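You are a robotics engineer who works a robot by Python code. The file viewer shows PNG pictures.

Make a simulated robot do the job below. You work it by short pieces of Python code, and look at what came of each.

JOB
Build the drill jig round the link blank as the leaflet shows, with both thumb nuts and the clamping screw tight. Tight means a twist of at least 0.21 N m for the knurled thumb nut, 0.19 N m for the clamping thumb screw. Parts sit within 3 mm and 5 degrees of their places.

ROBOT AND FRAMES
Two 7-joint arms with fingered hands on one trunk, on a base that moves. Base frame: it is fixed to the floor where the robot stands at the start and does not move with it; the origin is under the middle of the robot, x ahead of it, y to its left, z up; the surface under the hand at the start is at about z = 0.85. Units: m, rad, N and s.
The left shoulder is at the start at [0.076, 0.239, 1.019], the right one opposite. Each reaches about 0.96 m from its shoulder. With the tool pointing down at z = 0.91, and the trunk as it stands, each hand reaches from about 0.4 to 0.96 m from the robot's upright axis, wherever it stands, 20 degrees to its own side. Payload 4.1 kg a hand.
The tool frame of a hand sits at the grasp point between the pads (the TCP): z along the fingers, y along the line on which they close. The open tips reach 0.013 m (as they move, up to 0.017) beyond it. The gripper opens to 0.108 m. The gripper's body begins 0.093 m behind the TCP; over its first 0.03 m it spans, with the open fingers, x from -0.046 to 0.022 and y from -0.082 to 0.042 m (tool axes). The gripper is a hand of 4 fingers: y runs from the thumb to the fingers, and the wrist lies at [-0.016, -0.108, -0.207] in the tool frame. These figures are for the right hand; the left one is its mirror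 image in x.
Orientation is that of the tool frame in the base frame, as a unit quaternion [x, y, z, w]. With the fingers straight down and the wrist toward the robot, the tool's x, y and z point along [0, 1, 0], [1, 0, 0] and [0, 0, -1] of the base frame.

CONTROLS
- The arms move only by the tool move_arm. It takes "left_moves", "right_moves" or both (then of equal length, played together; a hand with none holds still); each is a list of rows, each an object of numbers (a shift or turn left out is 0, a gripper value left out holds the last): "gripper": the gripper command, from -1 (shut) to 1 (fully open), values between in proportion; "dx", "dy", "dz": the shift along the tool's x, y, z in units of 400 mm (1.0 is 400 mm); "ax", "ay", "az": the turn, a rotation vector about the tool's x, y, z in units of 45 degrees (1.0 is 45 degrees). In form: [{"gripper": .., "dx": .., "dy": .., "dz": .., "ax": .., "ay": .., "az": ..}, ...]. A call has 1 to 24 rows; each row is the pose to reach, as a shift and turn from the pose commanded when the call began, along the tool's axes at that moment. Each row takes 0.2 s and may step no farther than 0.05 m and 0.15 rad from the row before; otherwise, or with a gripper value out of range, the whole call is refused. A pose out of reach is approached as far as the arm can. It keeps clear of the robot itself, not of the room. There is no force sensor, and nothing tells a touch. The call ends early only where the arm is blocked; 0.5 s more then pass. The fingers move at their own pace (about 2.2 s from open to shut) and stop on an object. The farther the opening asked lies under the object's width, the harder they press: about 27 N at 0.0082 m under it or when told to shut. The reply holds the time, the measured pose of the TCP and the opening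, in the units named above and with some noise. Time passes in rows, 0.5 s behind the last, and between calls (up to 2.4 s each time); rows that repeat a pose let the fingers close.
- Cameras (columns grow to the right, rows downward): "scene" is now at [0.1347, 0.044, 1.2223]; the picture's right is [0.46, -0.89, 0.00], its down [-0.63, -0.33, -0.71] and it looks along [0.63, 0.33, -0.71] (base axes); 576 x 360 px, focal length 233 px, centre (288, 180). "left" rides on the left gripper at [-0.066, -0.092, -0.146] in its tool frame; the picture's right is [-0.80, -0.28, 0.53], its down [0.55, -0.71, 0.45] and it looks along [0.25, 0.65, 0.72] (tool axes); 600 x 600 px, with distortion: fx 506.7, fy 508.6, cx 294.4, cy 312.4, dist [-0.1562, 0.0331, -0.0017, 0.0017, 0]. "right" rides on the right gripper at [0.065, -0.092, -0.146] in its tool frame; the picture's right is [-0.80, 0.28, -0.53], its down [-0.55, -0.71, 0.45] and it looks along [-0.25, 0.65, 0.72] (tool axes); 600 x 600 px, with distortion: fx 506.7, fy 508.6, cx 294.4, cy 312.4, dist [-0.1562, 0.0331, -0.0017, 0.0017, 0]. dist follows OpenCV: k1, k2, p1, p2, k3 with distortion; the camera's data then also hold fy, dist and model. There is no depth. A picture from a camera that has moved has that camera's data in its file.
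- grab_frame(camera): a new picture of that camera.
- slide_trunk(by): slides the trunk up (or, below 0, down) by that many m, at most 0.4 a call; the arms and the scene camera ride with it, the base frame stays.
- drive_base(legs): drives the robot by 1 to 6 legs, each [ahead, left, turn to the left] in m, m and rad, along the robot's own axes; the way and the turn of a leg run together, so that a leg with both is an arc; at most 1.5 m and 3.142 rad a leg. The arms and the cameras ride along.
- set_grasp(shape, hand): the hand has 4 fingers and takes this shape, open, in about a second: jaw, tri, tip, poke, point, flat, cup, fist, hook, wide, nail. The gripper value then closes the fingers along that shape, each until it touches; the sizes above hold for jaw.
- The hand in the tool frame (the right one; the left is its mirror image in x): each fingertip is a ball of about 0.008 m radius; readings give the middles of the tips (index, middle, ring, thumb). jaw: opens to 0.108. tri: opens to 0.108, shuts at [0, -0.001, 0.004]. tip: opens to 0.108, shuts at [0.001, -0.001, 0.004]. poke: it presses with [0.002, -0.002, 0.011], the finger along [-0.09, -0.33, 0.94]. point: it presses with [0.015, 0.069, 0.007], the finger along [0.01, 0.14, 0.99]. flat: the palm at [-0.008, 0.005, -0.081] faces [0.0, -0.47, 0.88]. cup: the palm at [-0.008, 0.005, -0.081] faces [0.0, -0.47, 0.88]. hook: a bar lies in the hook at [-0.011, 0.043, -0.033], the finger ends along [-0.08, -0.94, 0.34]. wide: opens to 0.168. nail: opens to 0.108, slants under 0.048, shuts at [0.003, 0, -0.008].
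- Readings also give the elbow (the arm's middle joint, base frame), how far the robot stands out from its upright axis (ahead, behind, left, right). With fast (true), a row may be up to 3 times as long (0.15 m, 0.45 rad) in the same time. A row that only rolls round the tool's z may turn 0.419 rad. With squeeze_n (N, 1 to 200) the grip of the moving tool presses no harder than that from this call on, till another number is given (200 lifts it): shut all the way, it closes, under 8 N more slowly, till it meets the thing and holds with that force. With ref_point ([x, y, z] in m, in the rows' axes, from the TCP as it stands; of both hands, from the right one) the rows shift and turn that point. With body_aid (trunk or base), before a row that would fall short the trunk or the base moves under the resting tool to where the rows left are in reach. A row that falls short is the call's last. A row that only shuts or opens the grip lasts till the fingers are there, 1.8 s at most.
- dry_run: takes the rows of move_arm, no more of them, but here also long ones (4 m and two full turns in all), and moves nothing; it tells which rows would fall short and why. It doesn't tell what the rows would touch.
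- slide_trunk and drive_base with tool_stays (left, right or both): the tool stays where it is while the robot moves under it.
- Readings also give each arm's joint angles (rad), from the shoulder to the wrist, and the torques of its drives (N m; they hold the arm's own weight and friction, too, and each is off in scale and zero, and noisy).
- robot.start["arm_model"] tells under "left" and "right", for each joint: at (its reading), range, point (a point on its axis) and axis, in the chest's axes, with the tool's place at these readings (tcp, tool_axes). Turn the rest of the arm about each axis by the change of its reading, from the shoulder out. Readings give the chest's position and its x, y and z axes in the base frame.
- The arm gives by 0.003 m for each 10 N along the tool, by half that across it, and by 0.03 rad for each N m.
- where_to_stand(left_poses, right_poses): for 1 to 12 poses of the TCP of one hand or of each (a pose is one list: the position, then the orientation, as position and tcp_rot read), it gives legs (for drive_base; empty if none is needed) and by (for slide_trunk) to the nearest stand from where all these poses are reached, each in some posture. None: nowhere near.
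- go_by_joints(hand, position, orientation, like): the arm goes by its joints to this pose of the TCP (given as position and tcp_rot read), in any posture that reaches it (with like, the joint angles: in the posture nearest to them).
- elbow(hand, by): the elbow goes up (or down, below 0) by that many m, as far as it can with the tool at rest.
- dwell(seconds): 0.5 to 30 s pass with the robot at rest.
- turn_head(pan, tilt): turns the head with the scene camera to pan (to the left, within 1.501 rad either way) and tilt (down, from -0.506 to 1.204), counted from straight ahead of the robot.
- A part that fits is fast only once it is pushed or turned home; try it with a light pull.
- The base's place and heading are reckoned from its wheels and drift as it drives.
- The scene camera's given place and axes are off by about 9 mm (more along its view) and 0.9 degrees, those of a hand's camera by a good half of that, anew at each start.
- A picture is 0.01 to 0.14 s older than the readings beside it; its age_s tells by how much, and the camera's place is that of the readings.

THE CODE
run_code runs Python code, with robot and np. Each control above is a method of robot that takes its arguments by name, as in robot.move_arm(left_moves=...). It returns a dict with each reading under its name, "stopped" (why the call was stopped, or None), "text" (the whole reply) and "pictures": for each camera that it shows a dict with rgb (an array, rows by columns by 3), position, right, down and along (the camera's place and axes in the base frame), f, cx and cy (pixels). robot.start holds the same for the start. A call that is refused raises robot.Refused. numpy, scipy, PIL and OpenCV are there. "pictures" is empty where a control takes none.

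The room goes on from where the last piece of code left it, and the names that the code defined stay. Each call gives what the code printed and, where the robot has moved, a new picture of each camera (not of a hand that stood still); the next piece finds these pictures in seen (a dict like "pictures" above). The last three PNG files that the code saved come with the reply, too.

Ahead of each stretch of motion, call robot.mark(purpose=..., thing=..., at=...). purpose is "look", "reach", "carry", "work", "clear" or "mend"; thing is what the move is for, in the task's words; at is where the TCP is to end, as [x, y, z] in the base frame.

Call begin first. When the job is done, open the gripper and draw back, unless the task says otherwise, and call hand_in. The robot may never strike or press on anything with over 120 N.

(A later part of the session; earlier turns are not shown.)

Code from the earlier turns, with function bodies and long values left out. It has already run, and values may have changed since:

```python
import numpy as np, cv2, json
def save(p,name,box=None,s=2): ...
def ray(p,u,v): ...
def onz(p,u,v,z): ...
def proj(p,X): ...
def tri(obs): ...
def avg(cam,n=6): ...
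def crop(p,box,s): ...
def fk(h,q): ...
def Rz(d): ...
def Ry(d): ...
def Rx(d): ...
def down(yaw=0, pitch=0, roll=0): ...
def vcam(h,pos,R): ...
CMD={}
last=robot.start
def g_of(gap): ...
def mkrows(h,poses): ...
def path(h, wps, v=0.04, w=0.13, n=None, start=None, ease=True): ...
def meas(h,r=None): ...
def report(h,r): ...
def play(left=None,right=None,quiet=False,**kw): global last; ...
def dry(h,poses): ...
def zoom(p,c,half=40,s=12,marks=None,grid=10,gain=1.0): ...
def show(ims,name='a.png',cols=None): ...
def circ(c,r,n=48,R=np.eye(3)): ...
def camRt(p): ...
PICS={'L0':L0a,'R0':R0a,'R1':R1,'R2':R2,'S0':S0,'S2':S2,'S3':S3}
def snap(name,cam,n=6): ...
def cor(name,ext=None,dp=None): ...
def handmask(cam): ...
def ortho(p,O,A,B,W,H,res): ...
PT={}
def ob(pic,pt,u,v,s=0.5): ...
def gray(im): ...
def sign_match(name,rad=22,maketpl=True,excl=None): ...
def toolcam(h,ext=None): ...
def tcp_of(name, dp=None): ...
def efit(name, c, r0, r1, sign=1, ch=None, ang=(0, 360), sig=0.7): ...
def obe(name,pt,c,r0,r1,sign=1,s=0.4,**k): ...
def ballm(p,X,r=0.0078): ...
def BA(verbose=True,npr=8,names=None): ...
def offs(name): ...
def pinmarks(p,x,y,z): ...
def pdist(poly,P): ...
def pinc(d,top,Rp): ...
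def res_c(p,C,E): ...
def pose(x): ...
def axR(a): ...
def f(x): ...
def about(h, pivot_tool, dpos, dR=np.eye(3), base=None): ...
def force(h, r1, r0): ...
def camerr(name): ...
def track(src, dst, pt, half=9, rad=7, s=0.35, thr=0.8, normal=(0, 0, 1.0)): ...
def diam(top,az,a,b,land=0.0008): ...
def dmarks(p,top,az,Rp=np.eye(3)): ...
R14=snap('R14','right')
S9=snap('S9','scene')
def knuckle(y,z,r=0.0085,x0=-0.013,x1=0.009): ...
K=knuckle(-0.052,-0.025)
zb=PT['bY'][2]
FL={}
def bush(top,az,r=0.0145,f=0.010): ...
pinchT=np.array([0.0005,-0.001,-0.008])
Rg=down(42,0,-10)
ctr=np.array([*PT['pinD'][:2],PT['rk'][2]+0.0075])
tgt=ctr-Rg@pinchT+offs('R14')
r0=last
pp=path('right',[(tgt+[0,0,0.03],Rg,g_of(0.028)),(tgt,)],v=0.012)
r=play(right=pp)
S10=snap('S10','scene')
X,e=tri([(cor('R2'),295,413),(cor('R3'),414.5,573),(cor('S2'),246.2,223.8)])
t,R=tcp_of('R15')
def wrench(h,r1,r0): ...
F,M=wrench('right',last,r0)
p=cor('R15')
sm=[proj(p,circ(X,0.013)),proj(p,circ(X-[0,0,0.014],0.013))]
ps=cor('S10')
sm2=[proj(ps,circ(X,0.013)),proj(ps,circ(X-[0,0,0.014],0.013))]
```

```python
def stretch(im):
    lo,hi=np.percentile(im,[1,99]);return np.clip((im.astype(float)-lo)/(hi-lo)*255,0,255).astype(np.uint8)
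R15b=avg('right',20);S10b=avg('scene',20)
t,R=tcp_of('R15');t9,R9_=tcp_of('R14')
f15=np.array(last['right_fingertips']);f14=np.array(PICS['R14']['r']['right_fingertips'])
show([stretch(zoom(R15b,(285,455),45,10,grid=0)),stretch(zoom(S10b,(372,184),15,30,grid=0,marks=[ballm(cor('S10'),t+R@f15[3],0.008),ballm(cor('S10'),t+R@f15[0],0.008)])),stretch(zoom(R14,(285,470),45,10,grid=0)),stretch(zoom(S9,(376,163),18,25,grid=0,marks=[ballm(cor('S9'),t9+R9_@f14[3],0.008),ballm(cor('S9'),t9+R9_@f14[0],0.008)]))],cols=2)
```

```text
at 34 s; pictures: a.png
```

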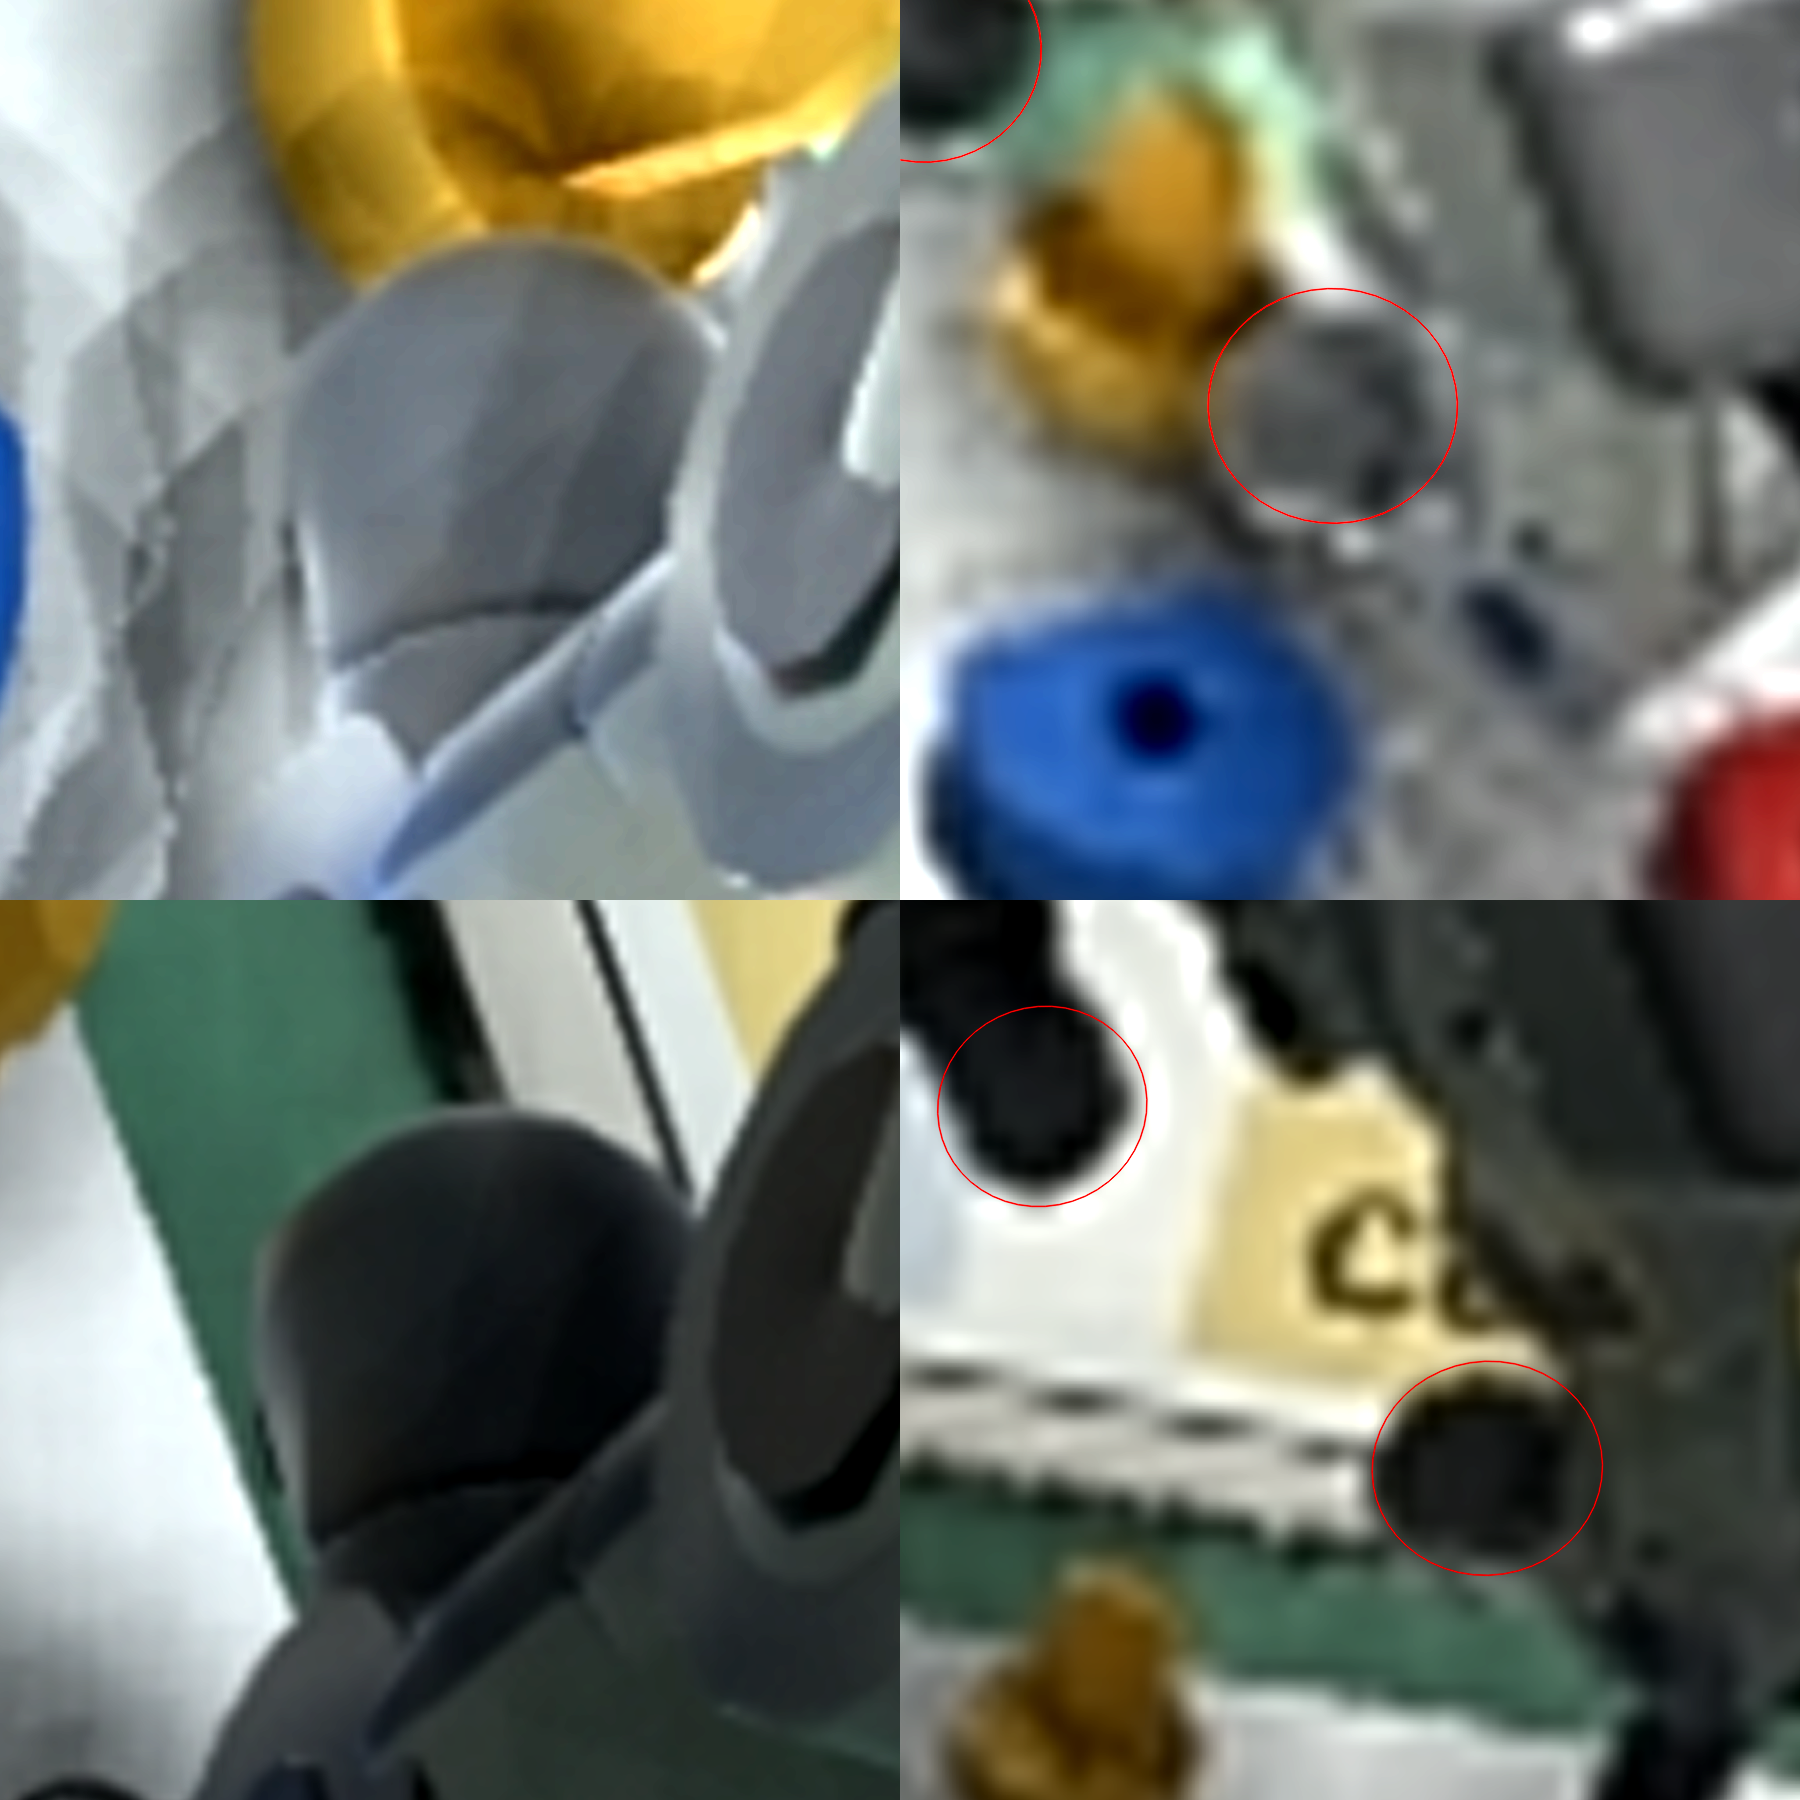

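```python
p,R,g=CMD['right'];p=p+[0,0,0.0035]
pp=[(p,R,g),(p,R,-1.0),(p,R,-1.0)]
r=play(right=pp,squeeze_n=6);print(r['right_fingertips'],force('right',r,r0))
R16=snap('R16','right')
robot.mark(purpose="carry",thing="diamond locating pin",at=[0.453,0.155,0.876])
r=play(right=[(p+[0,0,0.004],R,-1.0),(p+[0,0,0.009],R,-1.0)]);print(r['right_fingertips'],force('right',r,r0))
R17=snap('R17','right');S11=snap('S11','scene')
show([zoom(R16,(295,420),60,7,gain=1.5),zoom(R17,(295,420),60,7,gain=1.5),zoom(S11,(368,178),20,21,gain=1.4)],cols=2)
```

```text
right t 34.6 pos [ 0.5114 -0.0281  0.8743] err mm [-0.1  0.3  3.7] rot err deg [ 0.1 -0.4  0.2] gap 0.0207 
   q [1.59, 0.927, -1.234, 2.11, -1.957, 1.222, -2.306] tau [18.09, 5.62, 9.79, -1.37, 0.72, -0.12, 0.14] stopped None
[[0.0033, 0.0152, -0.0085], [-0.0099, -0.0049, -0.0512], [-0.0275, -0.009, -0.0588], [-0.0002, -0.0212, -0.0092]] [1.8 1.4 8.7]
right t 35.6 pos [ 0.5113 -0.0293  0.8804] err mm [-0.2 -0.9  0.8] rot err deg [-0.1 -0.   0. ] gap 0.0145 
   q [1.6, 0.93, -1.229, 2.105, -1.934, 1.229, -2.316] tau [21.24, 7.79, 14.59, -2.86, 0.05, -0.97, 0.2] stopped None
[[0.0028, 0.0102, -0.0082], [-0.0095, -0.004, -0.0566], [-0.0273, -0.008, -0.0651], [0.0003, -0.0179, -0.009]] [ 0.3 -0.1 -1.1]
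at 36 s; pictures: scene, right, a.png
```

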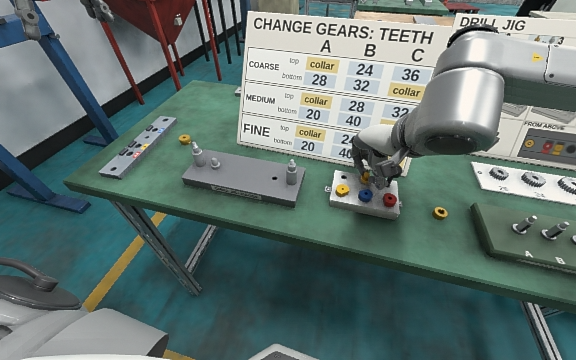

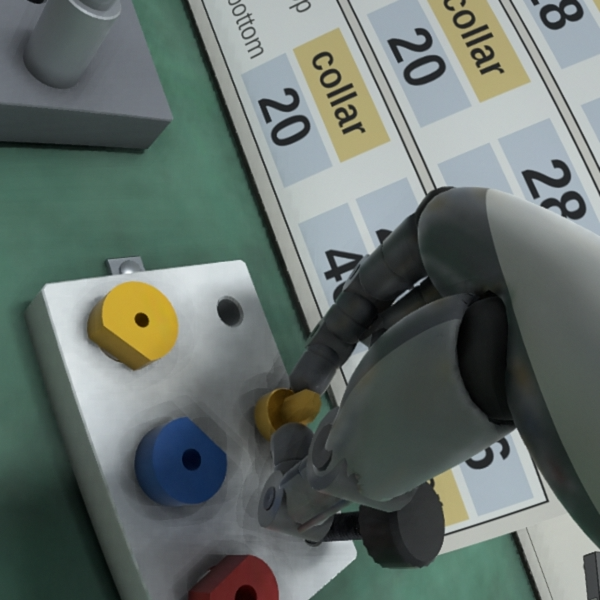

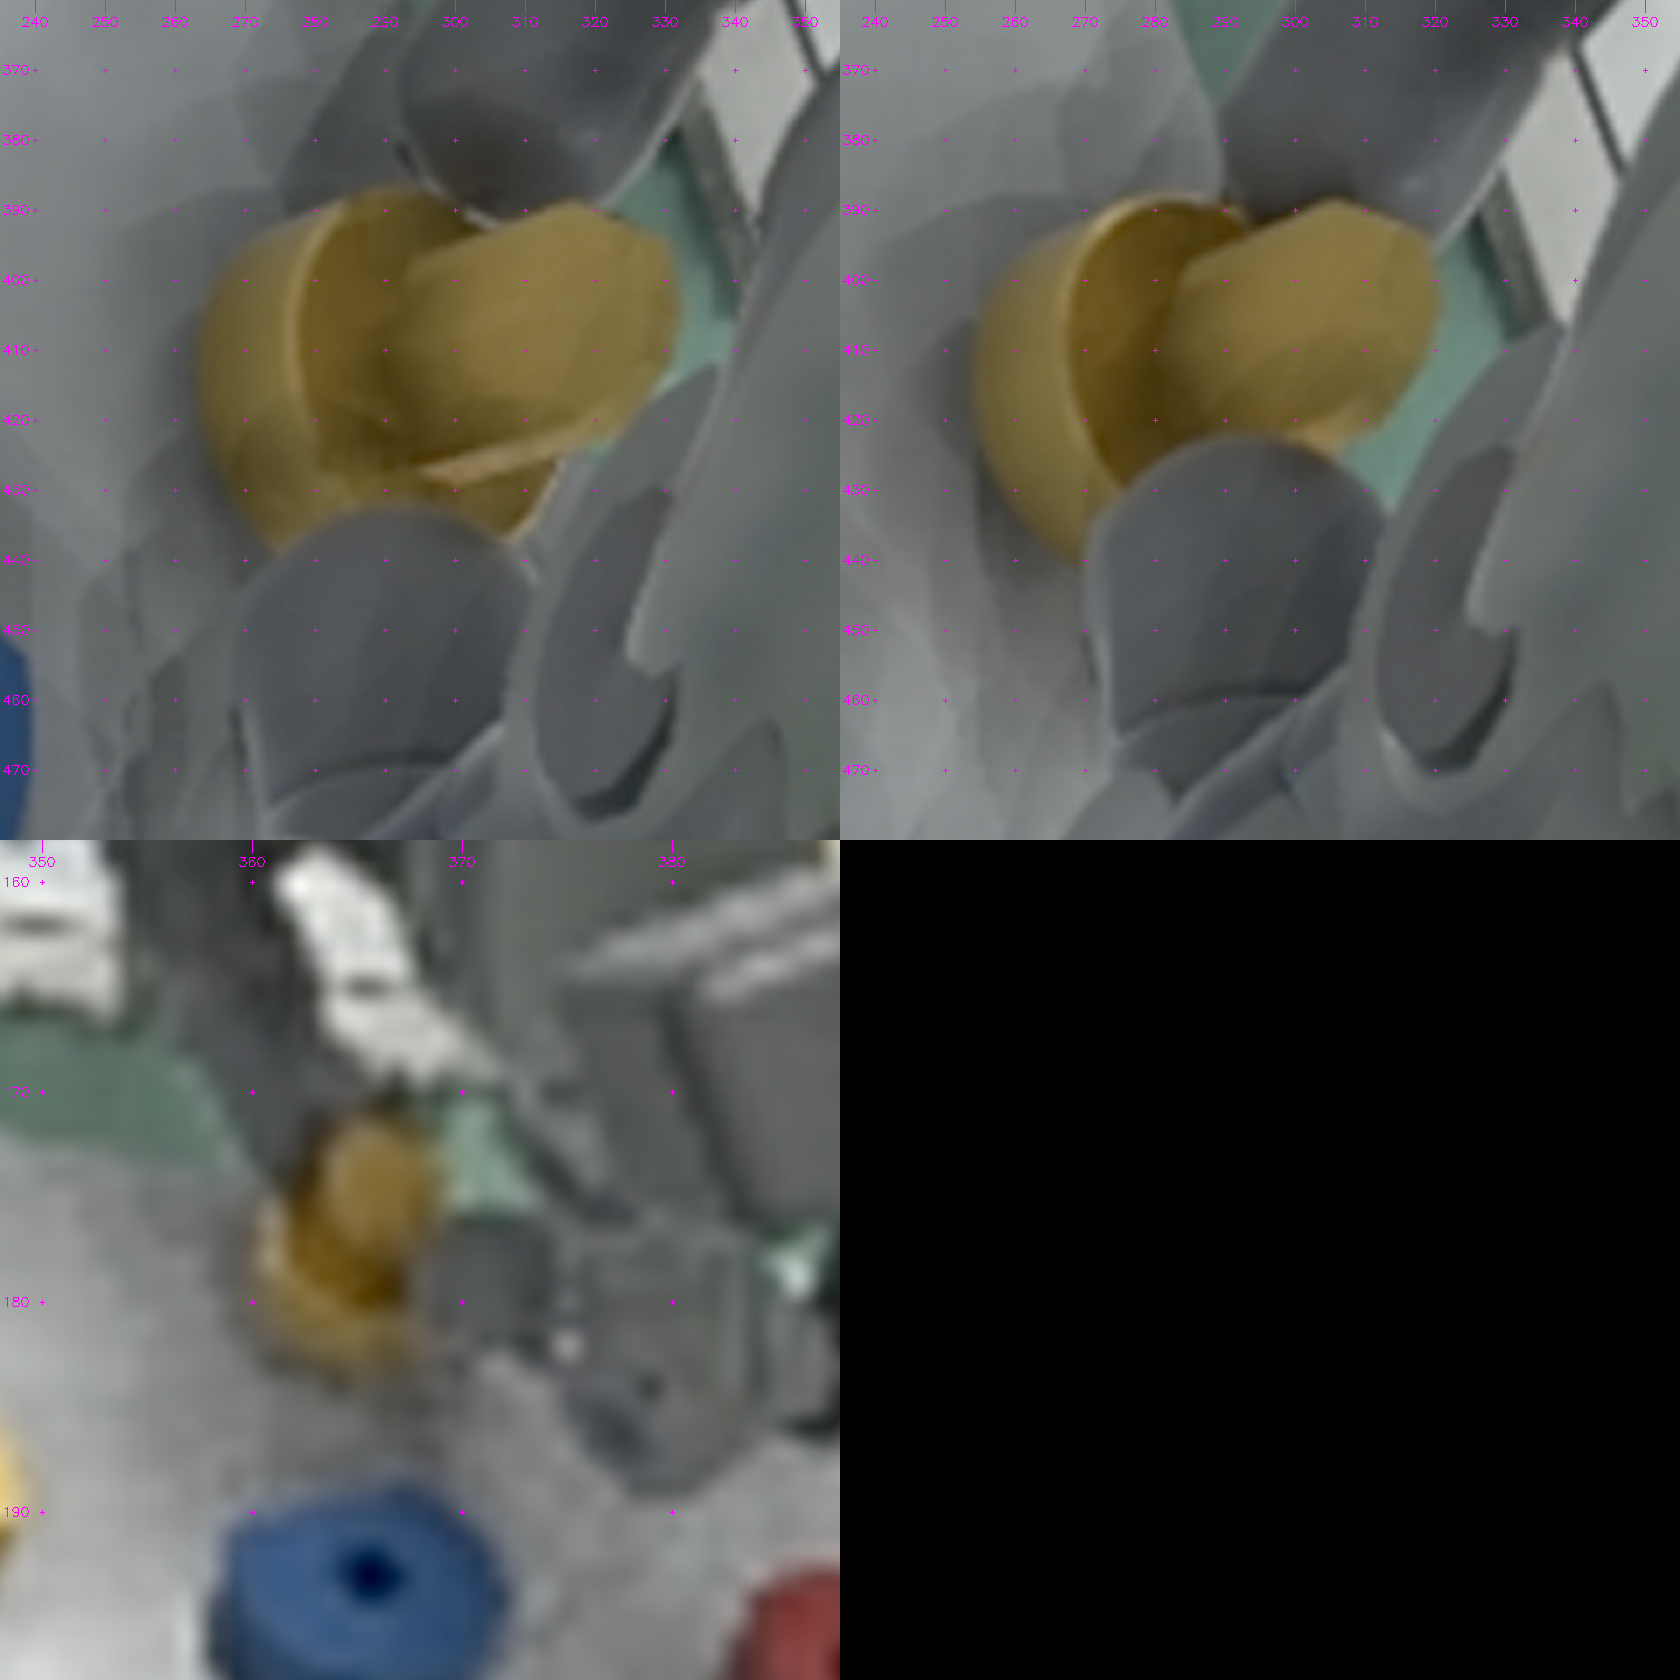

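```python
R18=snap('R18','right');print(sign_match('R18'),[(k,track('R14','R18',k,half=11)) for k in ('bY','bB','rk')]);BA(verbose=False)
p=cor('R18')
show([zoom(p,(295,415),45,10,gain=1.5,marks=dmarks(p,PT['pinD'],63)),zoom(p,(295,415),45,10,gain=1.5)])
for y,l in ((66,-25),(66,-20),(70,-25)):
    dry('right',path('right',[(PT['pinD']+[0,0,0.03],down(y,0,l)),(PT['pinD'],)]))
dry('right',path('right',[(PT['hR']+[0,0,0.1],down(67,0,-25)),(PT['hR']+[0,0,0.015],)]))
```

```text
3 [('bY', (array([ 2.2, -1. ]), 1.0)), ('bB', (array([ 2.2, -1. ]), 0.98)), ('rk', (array([ 1.8, -1. ]), 0.98))]
every row is in reach
right fingertips at the last pose, as now bent (base frame): [[0.504, -0.02, 0.897], [0.489, -0.029, 0.947], [0.5, -0.038, 0.962], [0.494, -0.046, 0.899]]
every row is in reach
right fingertips at the last pose, as now bent (base frame): [[0.505, -0.02, 0.898], [0.494, -0.031, 0.948], [0.505, -0.04, 0.962], [0.495, -0.046, 0.899]]
every row is in reach
right fingertips at the last pose, as now bent (base frame): [[0.503, -0.02, 0.897], [0.489, -0.03, 0.947], [0.5, -0.038, 0.962], [0.495, -0.047, 0.899]]
every row is in reach
right fingertips at the last pose, as now bent (base frame): [[0.45, 0.164, 0.892], [0.435, 0.155, 0.942], [0.445, 0.147, 0.957], [0.44, 0.138, 0.894]]
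at 36 s; pictures: scene, a.png
```

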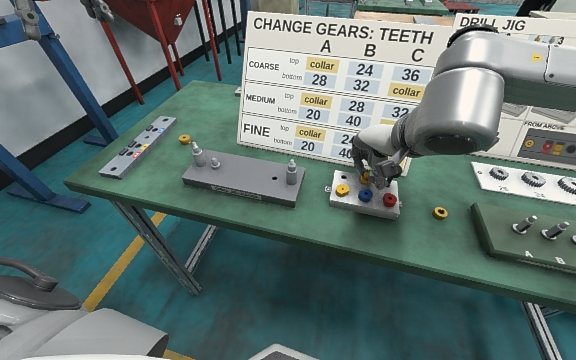

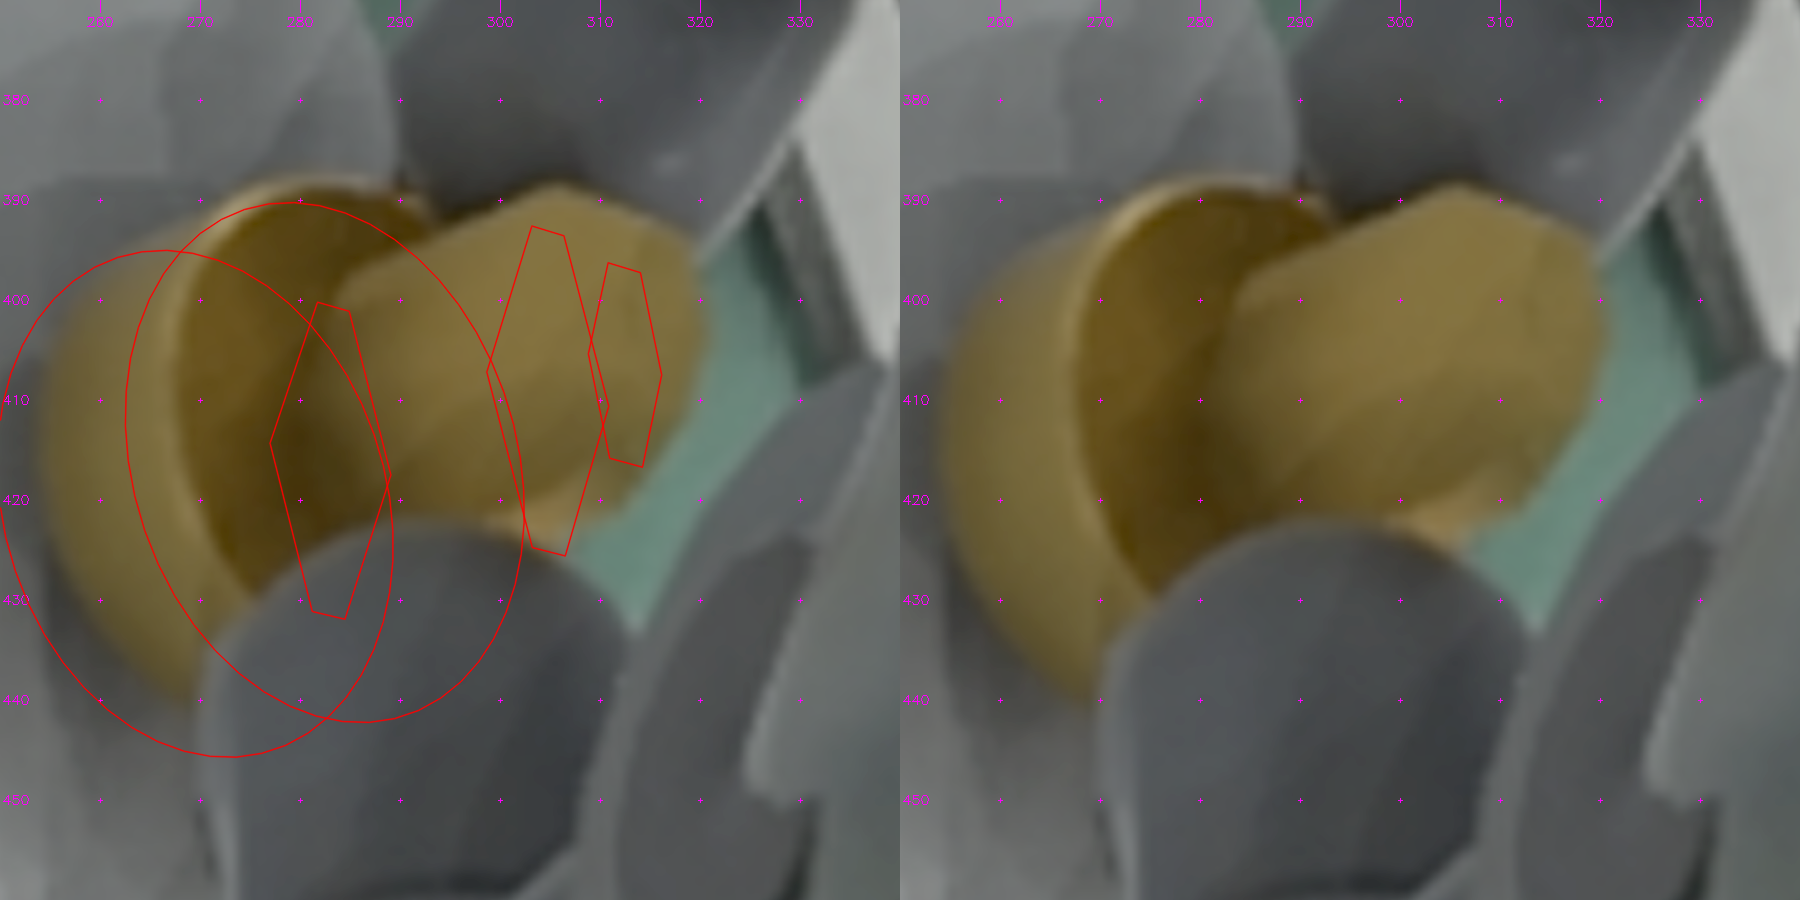

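```python
p,R,g=CMD['right']
r=play(right=[(p+[0,0,0.003],R,-1.0),(p+[0,0,0.007],R,-1.0)]);print(r['right_fingertips'],force('right',r,r0))
R19=snap('R19','right');print(sign_match('R19'),[(k,track('R14','R19',k,half=11)) for k in ('bY','bB','rk')]);BA(verbose=False)
p=cor('R19');print(camerr('R19'),tcp_of('R19')[0]-tcp_of('R18')[0])
show([zoom(p,(295,415),45,10,gain=1.5,marks=dmarks(p,PT['pinD']+[0,0,0.0097],63)),zoom(p,(295,415),45,10,gain=1.5)])
```

```text
right t 36.3 pos [ 0.5111 -0.0299  0.886 ] err mm [-0.4 -1.5 -0.6] rot err deg [-0.1 -0.3  0. ] gap 0.011 
   q [1.611, 0.934, -1.222, 2.101, -1.918, 1.234, -2.323] tau [21.77, 6.71, 14.49, -2.93, 0.04, -0.85, 0.22] stopped None
[[0.0031, 0.0098, -0.0073], [-0.0087, -0.0027, -0.0626], [-0.0269, -0.0044, -0.0703], [0.0003, -0.0179, -0.009]] [ 0.3  0.1 -0.9]
3 [('bY', (array([ 1.8, -2. ]), 1.0)), ('bB', (array([ 1.5, -2.5]), 0.98)), ('rk', (array([ 1. , -1.8]), 0.98))]
[-1.4 -1.7 -1.6] [ 0.0001 -0.0003  0.0069]
at 36 s; pictures: scene, right, a.png
```

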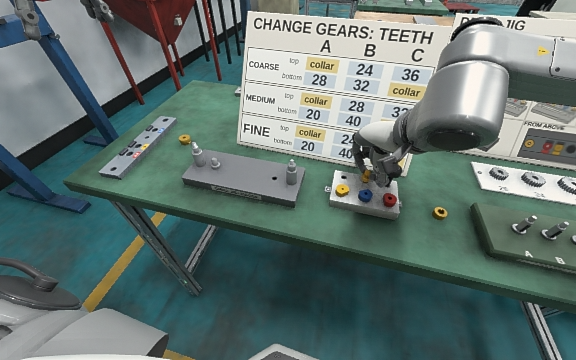

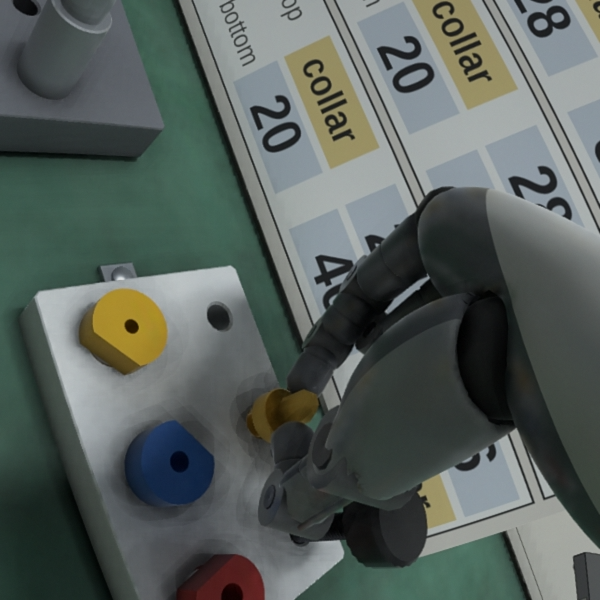

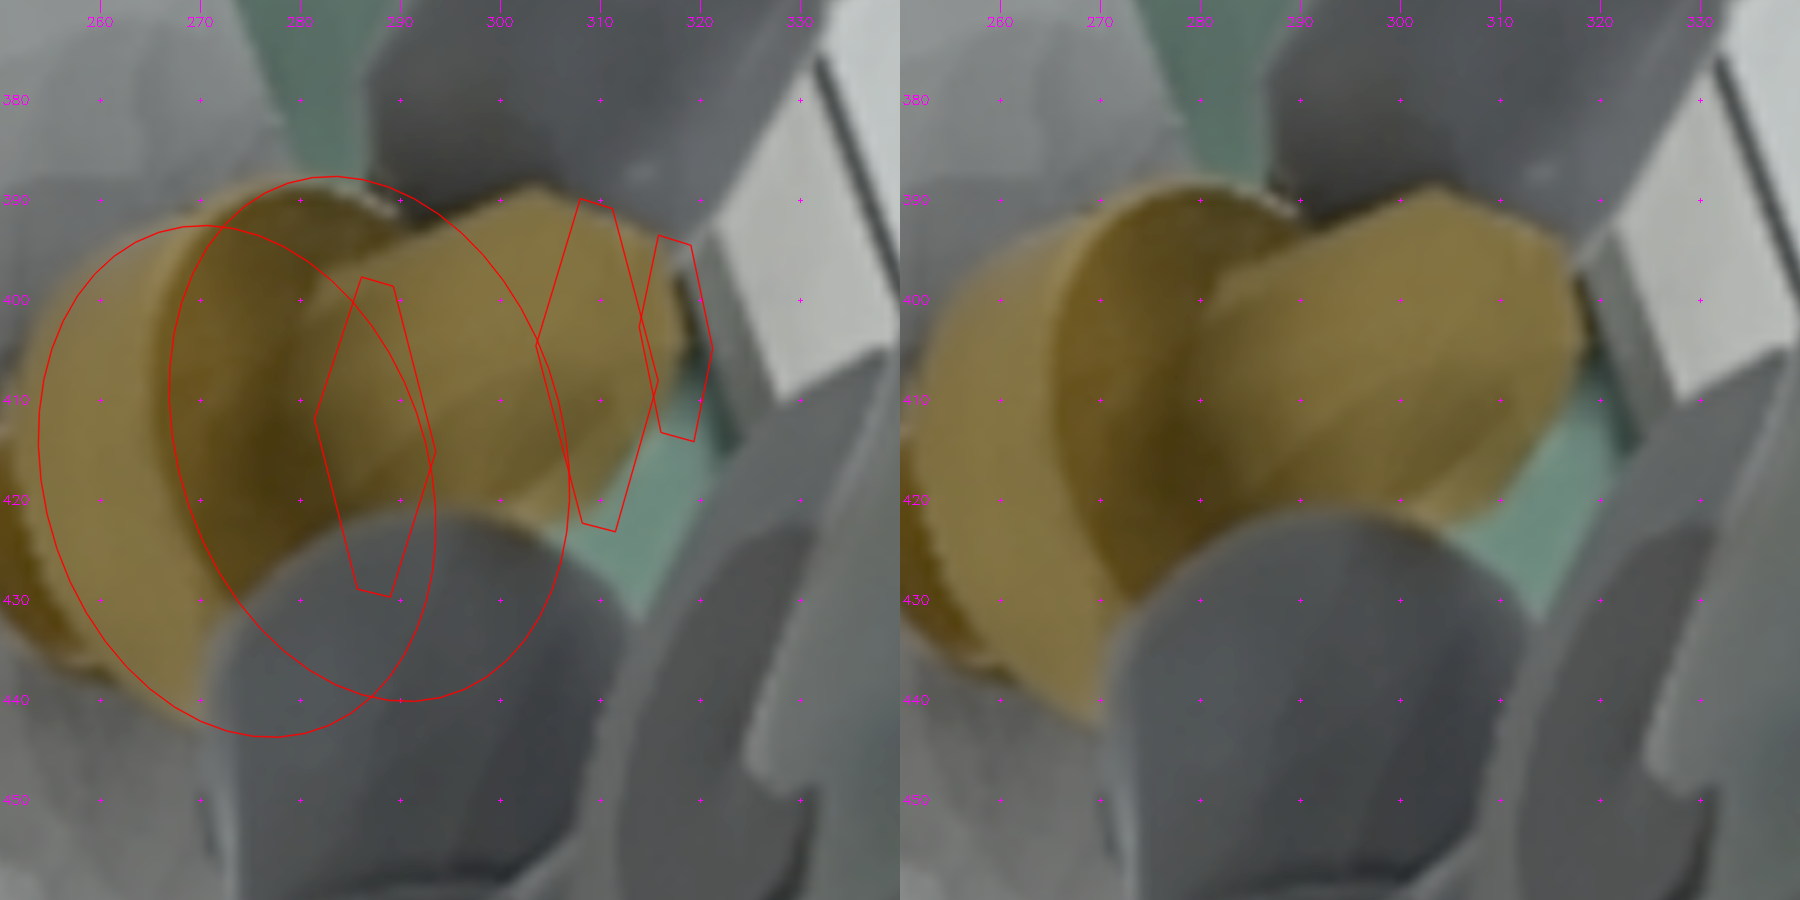

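```python
p,R,g=CMD['right']
r=play(right=[(p+[0,0,0.0015],R,-1.0),(p+[0,0,0.003],R,-1.0)]);print(r['right_fingertips'],force('right',r,r0))
R20=snap('R20','right')
def shift(a,b,box):
    A=a['rgb'][box[1]:box[3],box[0]:box[2]].astype(np.float32);A=A[...,0]-A[...,2];m=8
    B=b['rgb'][box[1]-m:box[3]+m,box[0]-m:box[2]+m].astype(np.float32);B=B[...,0]-B[...,2]
    k=4;c=cv2.matchTemplate(cv2.resize(B,None,fx=k,fy=k,interpolation=cv2.INTER_CUBIC),cv2.resize(A,None,fx=k,fy=k,interpolation=cv2.INTER_CUBIC),cv2.TM_CCOEFF_NORMED)
    j,i=np.unravel_index(c.argmax(),c.shape);return i/k-m,j/k-m,round(float(c.max()),3)
print(shift(R19,R20,(292,384,324,418)),shift(R19,R20,(254,384,290,410)),shift(R18,R19,(292,384,324,418)))
show([zoom(R19,(295,415),45,10,gain=1.5),zoom(R20,(295,415),45,10,gain=1.5)])
```

```text
right t 37.0 pos [ 0.5113 -0.0299  0.8896] err mm [-0.2 -1.5  0. ] rot err deg [ 0.  -0.   0.2] gap 0.011 
   q [1.613, 0.939, -1.218, 2.1, -1.911, 1.234, -2.328] tau [21.86, 7.55, 14.63, -2.69, 0.03, -0.82, 0.25] stopped None
[[0.0031, 0.0098, -0.0073], [-0.0087, -0.0027, -0.0626], [-0.0269, -0.0036, -0.0713], [0.0006, -0.0168, -0.0094]] [ 0.5  0.4 -1.5]
(np.float64(0.75), np.float64(0.75), 0.994) (np.float64(-0.25), np.float64(-0.25), 0.996) (np.float64(-2.25), np.float64(0.25), 0.991)
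at 37 s; pictures: scene, a.png
```

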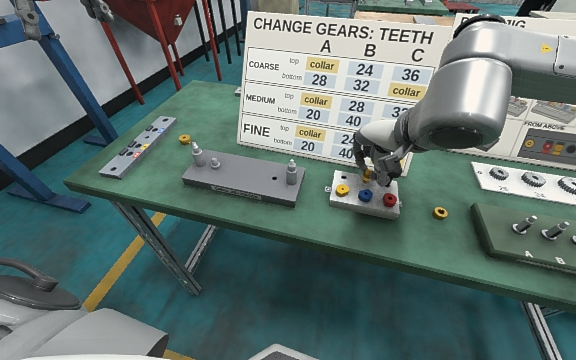

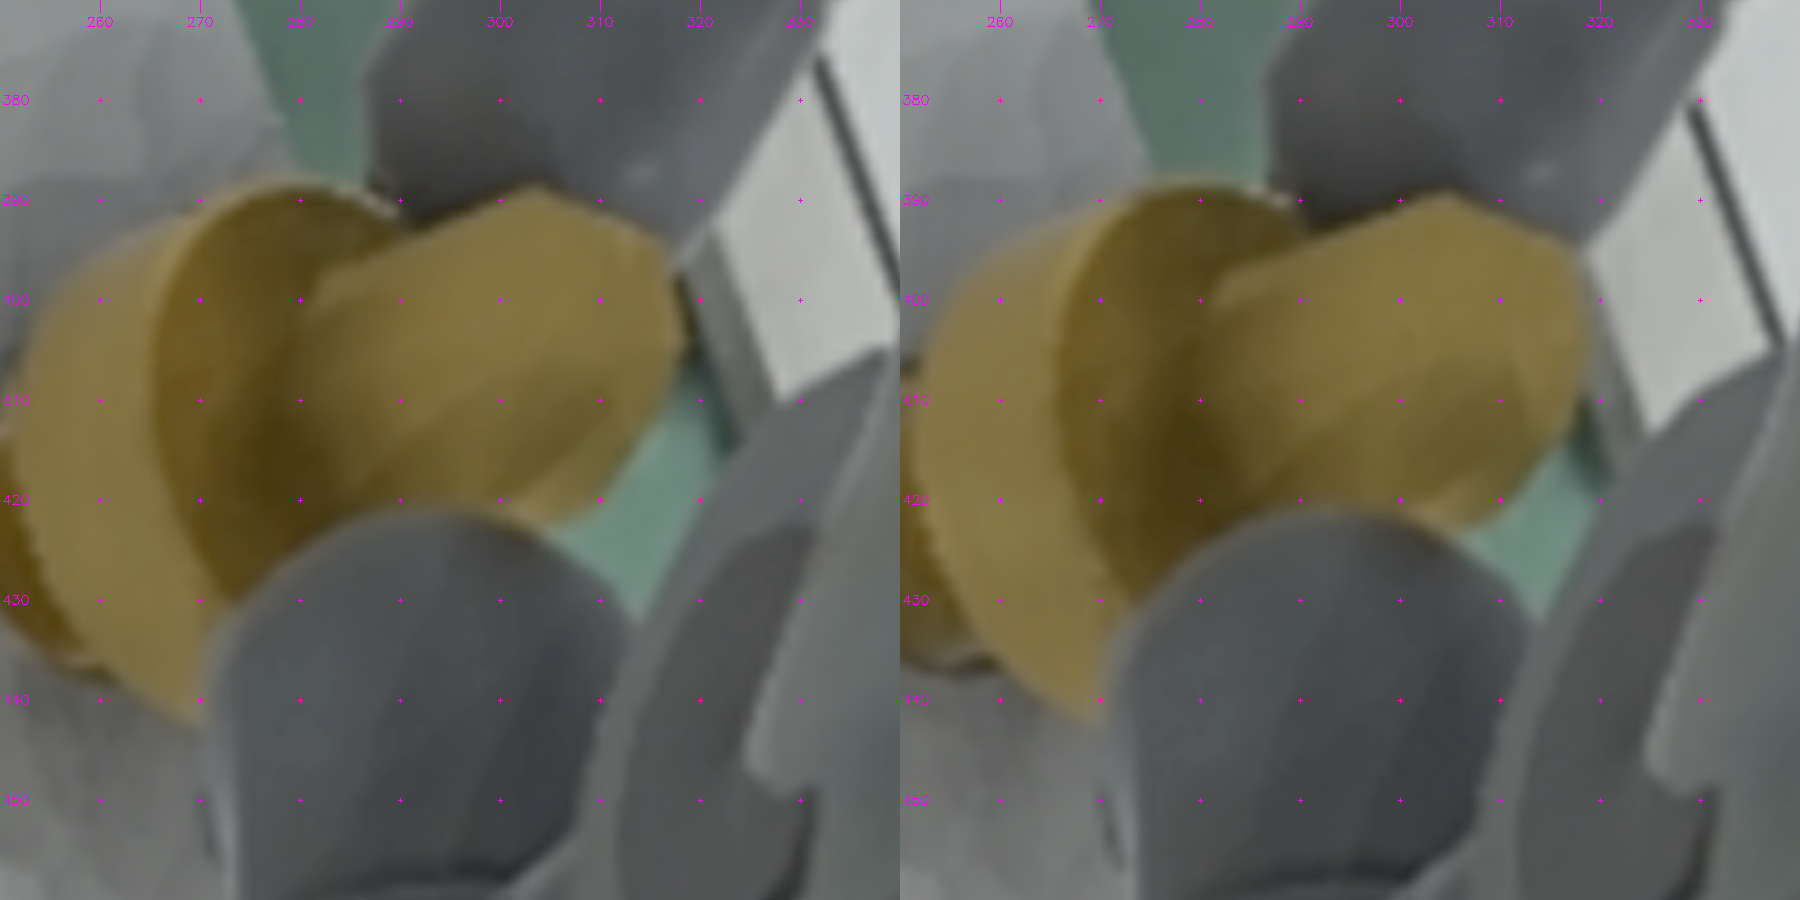

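```python
p,R,g=CMD['right']
t20,R20_=tcp_of('R20');tipD=R20_.T@(PT['pinD']+[0,0,0.0112-0.0377]-t20);print(tipD)
Rn=Rz(-60)@R
tgt=PT['hR']+[0,0,0.018]-Rn@tipD+[0.001,0.002,0.0015]
pp=[(p+[0,0,d],R,-1.0) for d in (0.004,0.012,0.026)]
pp+=path('right',[(p+[-0.003,0.012,0.07],Rz(-6)@R),((0.478,0.09,0.985),Rz(-38)@R),(tgt+[0.002,0.002,0.045],Rn),(tgt,)],start=pp[-1],v=0.03,w=0.12)
dry('right',pp);print(len(pp))
r=play(right=pp);print(r['right_fingertips'])
R21=snap('R21','right');S12=snap('S12','scene');print(sign_match('R21'),sign_match('S12'))
print(shift(R20,R21,(292,384,324,418)),shift(R20,R21,(254,384,290,410)))
show([zoom(R21,(280,420),60,7,gain=1.5,marks=[(proj(cor('R21'),circ(PT['hR'],0.006)),(0,255,0))]),zoom(S12,(278,155),35,12,gain=1.4)])
```

```text
[ 0.0066 -0.0023  0.0228]
every row is in reach
right fingertips at the last pose, as now bent (base frame): [[0.464, 0.153, 0.921], [0.451, 0.155, 0.978], [0.445, 0.14, 0.989], [0.438, 0.16, 0.923]]
16
right t 40.6 pos [0.4529 0.151  0.9152] err mm [-1.3 -2.7  1. ] rot err deg [ 0.2 -0.1  0. ] gap 0.0112 
   q [2.145, 0.22, -1.511, 1.543, -1.559, 1.698, -1.194] tau [19.22, 15.62, 12.37, -4.73, -0.11, -0.08, 0.2] stopped None
[[0.0031, 0.0098, -0.0073], [-0.0087, -0.0027, -0.0626], [-0.0269, -0.0036, -0.0713], [0.0006, -0.0168, -0.0094]]
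7 14
(np.float64(-1.75), np.float64(-1.0), 0.986) (np.float64(-0.75), np.float64(0.25), 0.991)
at 41 s; pictures: scene, right, a.png
```

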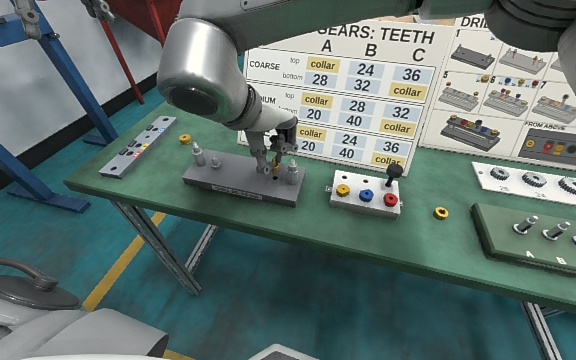

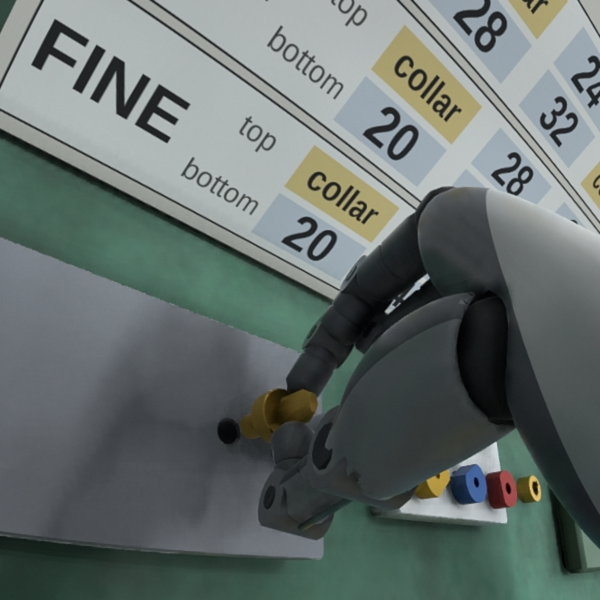

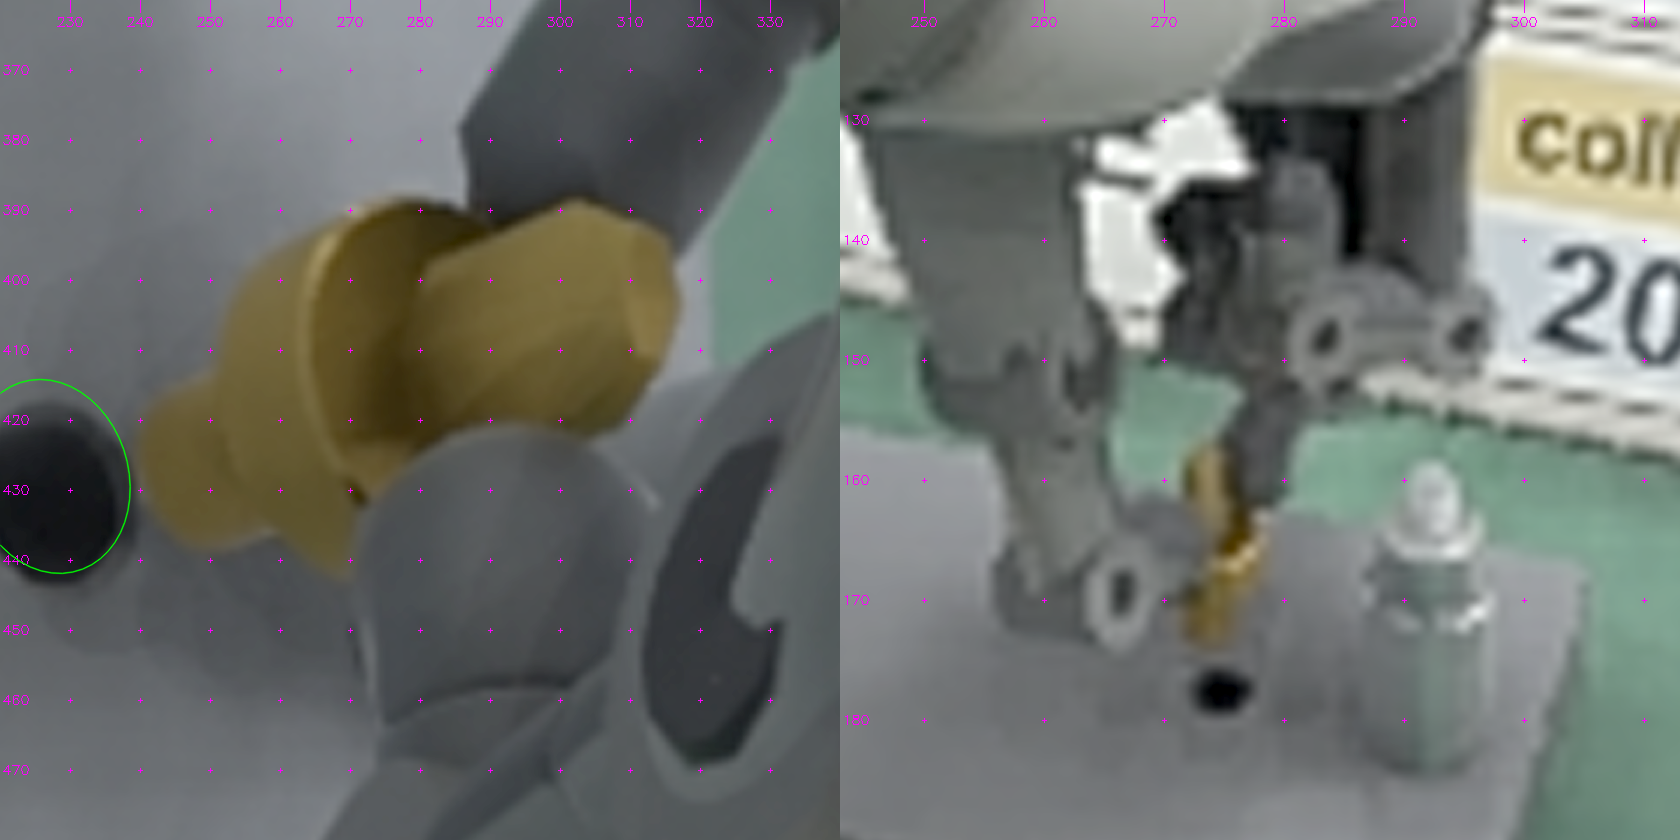

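```python
obe('R21','hR',(228,431),6,15,s=0.8);obe('S12','hR',(274.7,177.6),0.5,5,s=0.35);ob('R21','hR',227.6,430.3,0.5)
BA(names=['hR','postR'],npr=2);print(camerr('R21'))
t,R=tcp_of('R21')
for uv in ((283.5,148),(295,148),(283,153),(296,151.5)):
    o,d=ray(cor('S12'),*uv);o=R.T@(o-t);d=R.T@d
    print(uv,[np.round((t+R@(o+d*(x-o[0])/d[0])-PT['postR'])*1e3) for x in (-0.034,-0.037)],np.round(o+d*(-0.036-o[0])/d[0],4))
show([zoom(R21,(275,418),50,9,gain=1.5),zoom(S12,(275,168),15,30,gain=1.4,grid=2,marks=[(proj(cor('S12'),circ(PT['hR'],0.0055)),(0,255,0))])])
```

```text
R21 hR [228.11 430.66] [ 22.1  26.6 165.5]
S12 hR [274.72 177.65] [ 3.5  4.3 86.8]
left ext [-6.1  5.1  2.5  2.4  0.6  2.9] sd [3.7 4.1 4.3 2.2 2.  2.1]
right ext [-2.6  8.9  6.5 -1.7 -1.7 -9.6] sd [1.7 1.3 1.  0.4 0.5 0.6]
scene ext [ -0.2   2.7  -6.9  -1.    5.1 -10.5] sd [2.  1.5 1.1 0.8 1.1 0.8]
R3 14 rms 0.87 dp [-1.  -1.1 -0.6 -0.4 -0.2  1.4] [('sgbot1', [-0.0, 4.5])]
R21 8 rms 1.67 dp [ 1.3  0.4  0.6  0.1 -0.5 -0.2] [('sgbot1', [-6.7, 0.0])]
S12 15 rms 0.04 dp [-0.1  0.1 -0.3  0.   0.   0. ] []
hR [0.4514 0.1549 0.8716] [0.5 0.4 0.6]
postR [0.4526 0.1182 0.9313] [0.5 0.4 0.6]
[-2.7 -1.7 -2. ]
(283.5, 148) [array([-16.,  12.,  37.]), array([-19.,  11.,  40.])] [-0.036  -0.0093 -0.0524]
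(295, 148) [array([14., -1., 18.]), array([10., -2., 21.])] [-0.036   0.0226 -0.0333]
(283, 153) [array([-19.,  12.,  28.]), array([-23.,  11.,  32.])] [-0.036  -0.0128 -0.0441]
(296, 151.5) [array([15., -3.,  9.]), array([11., -4., 12.])] [-0.036   0.0242 -0.0244]
at 41 s; pictures: a.png
```

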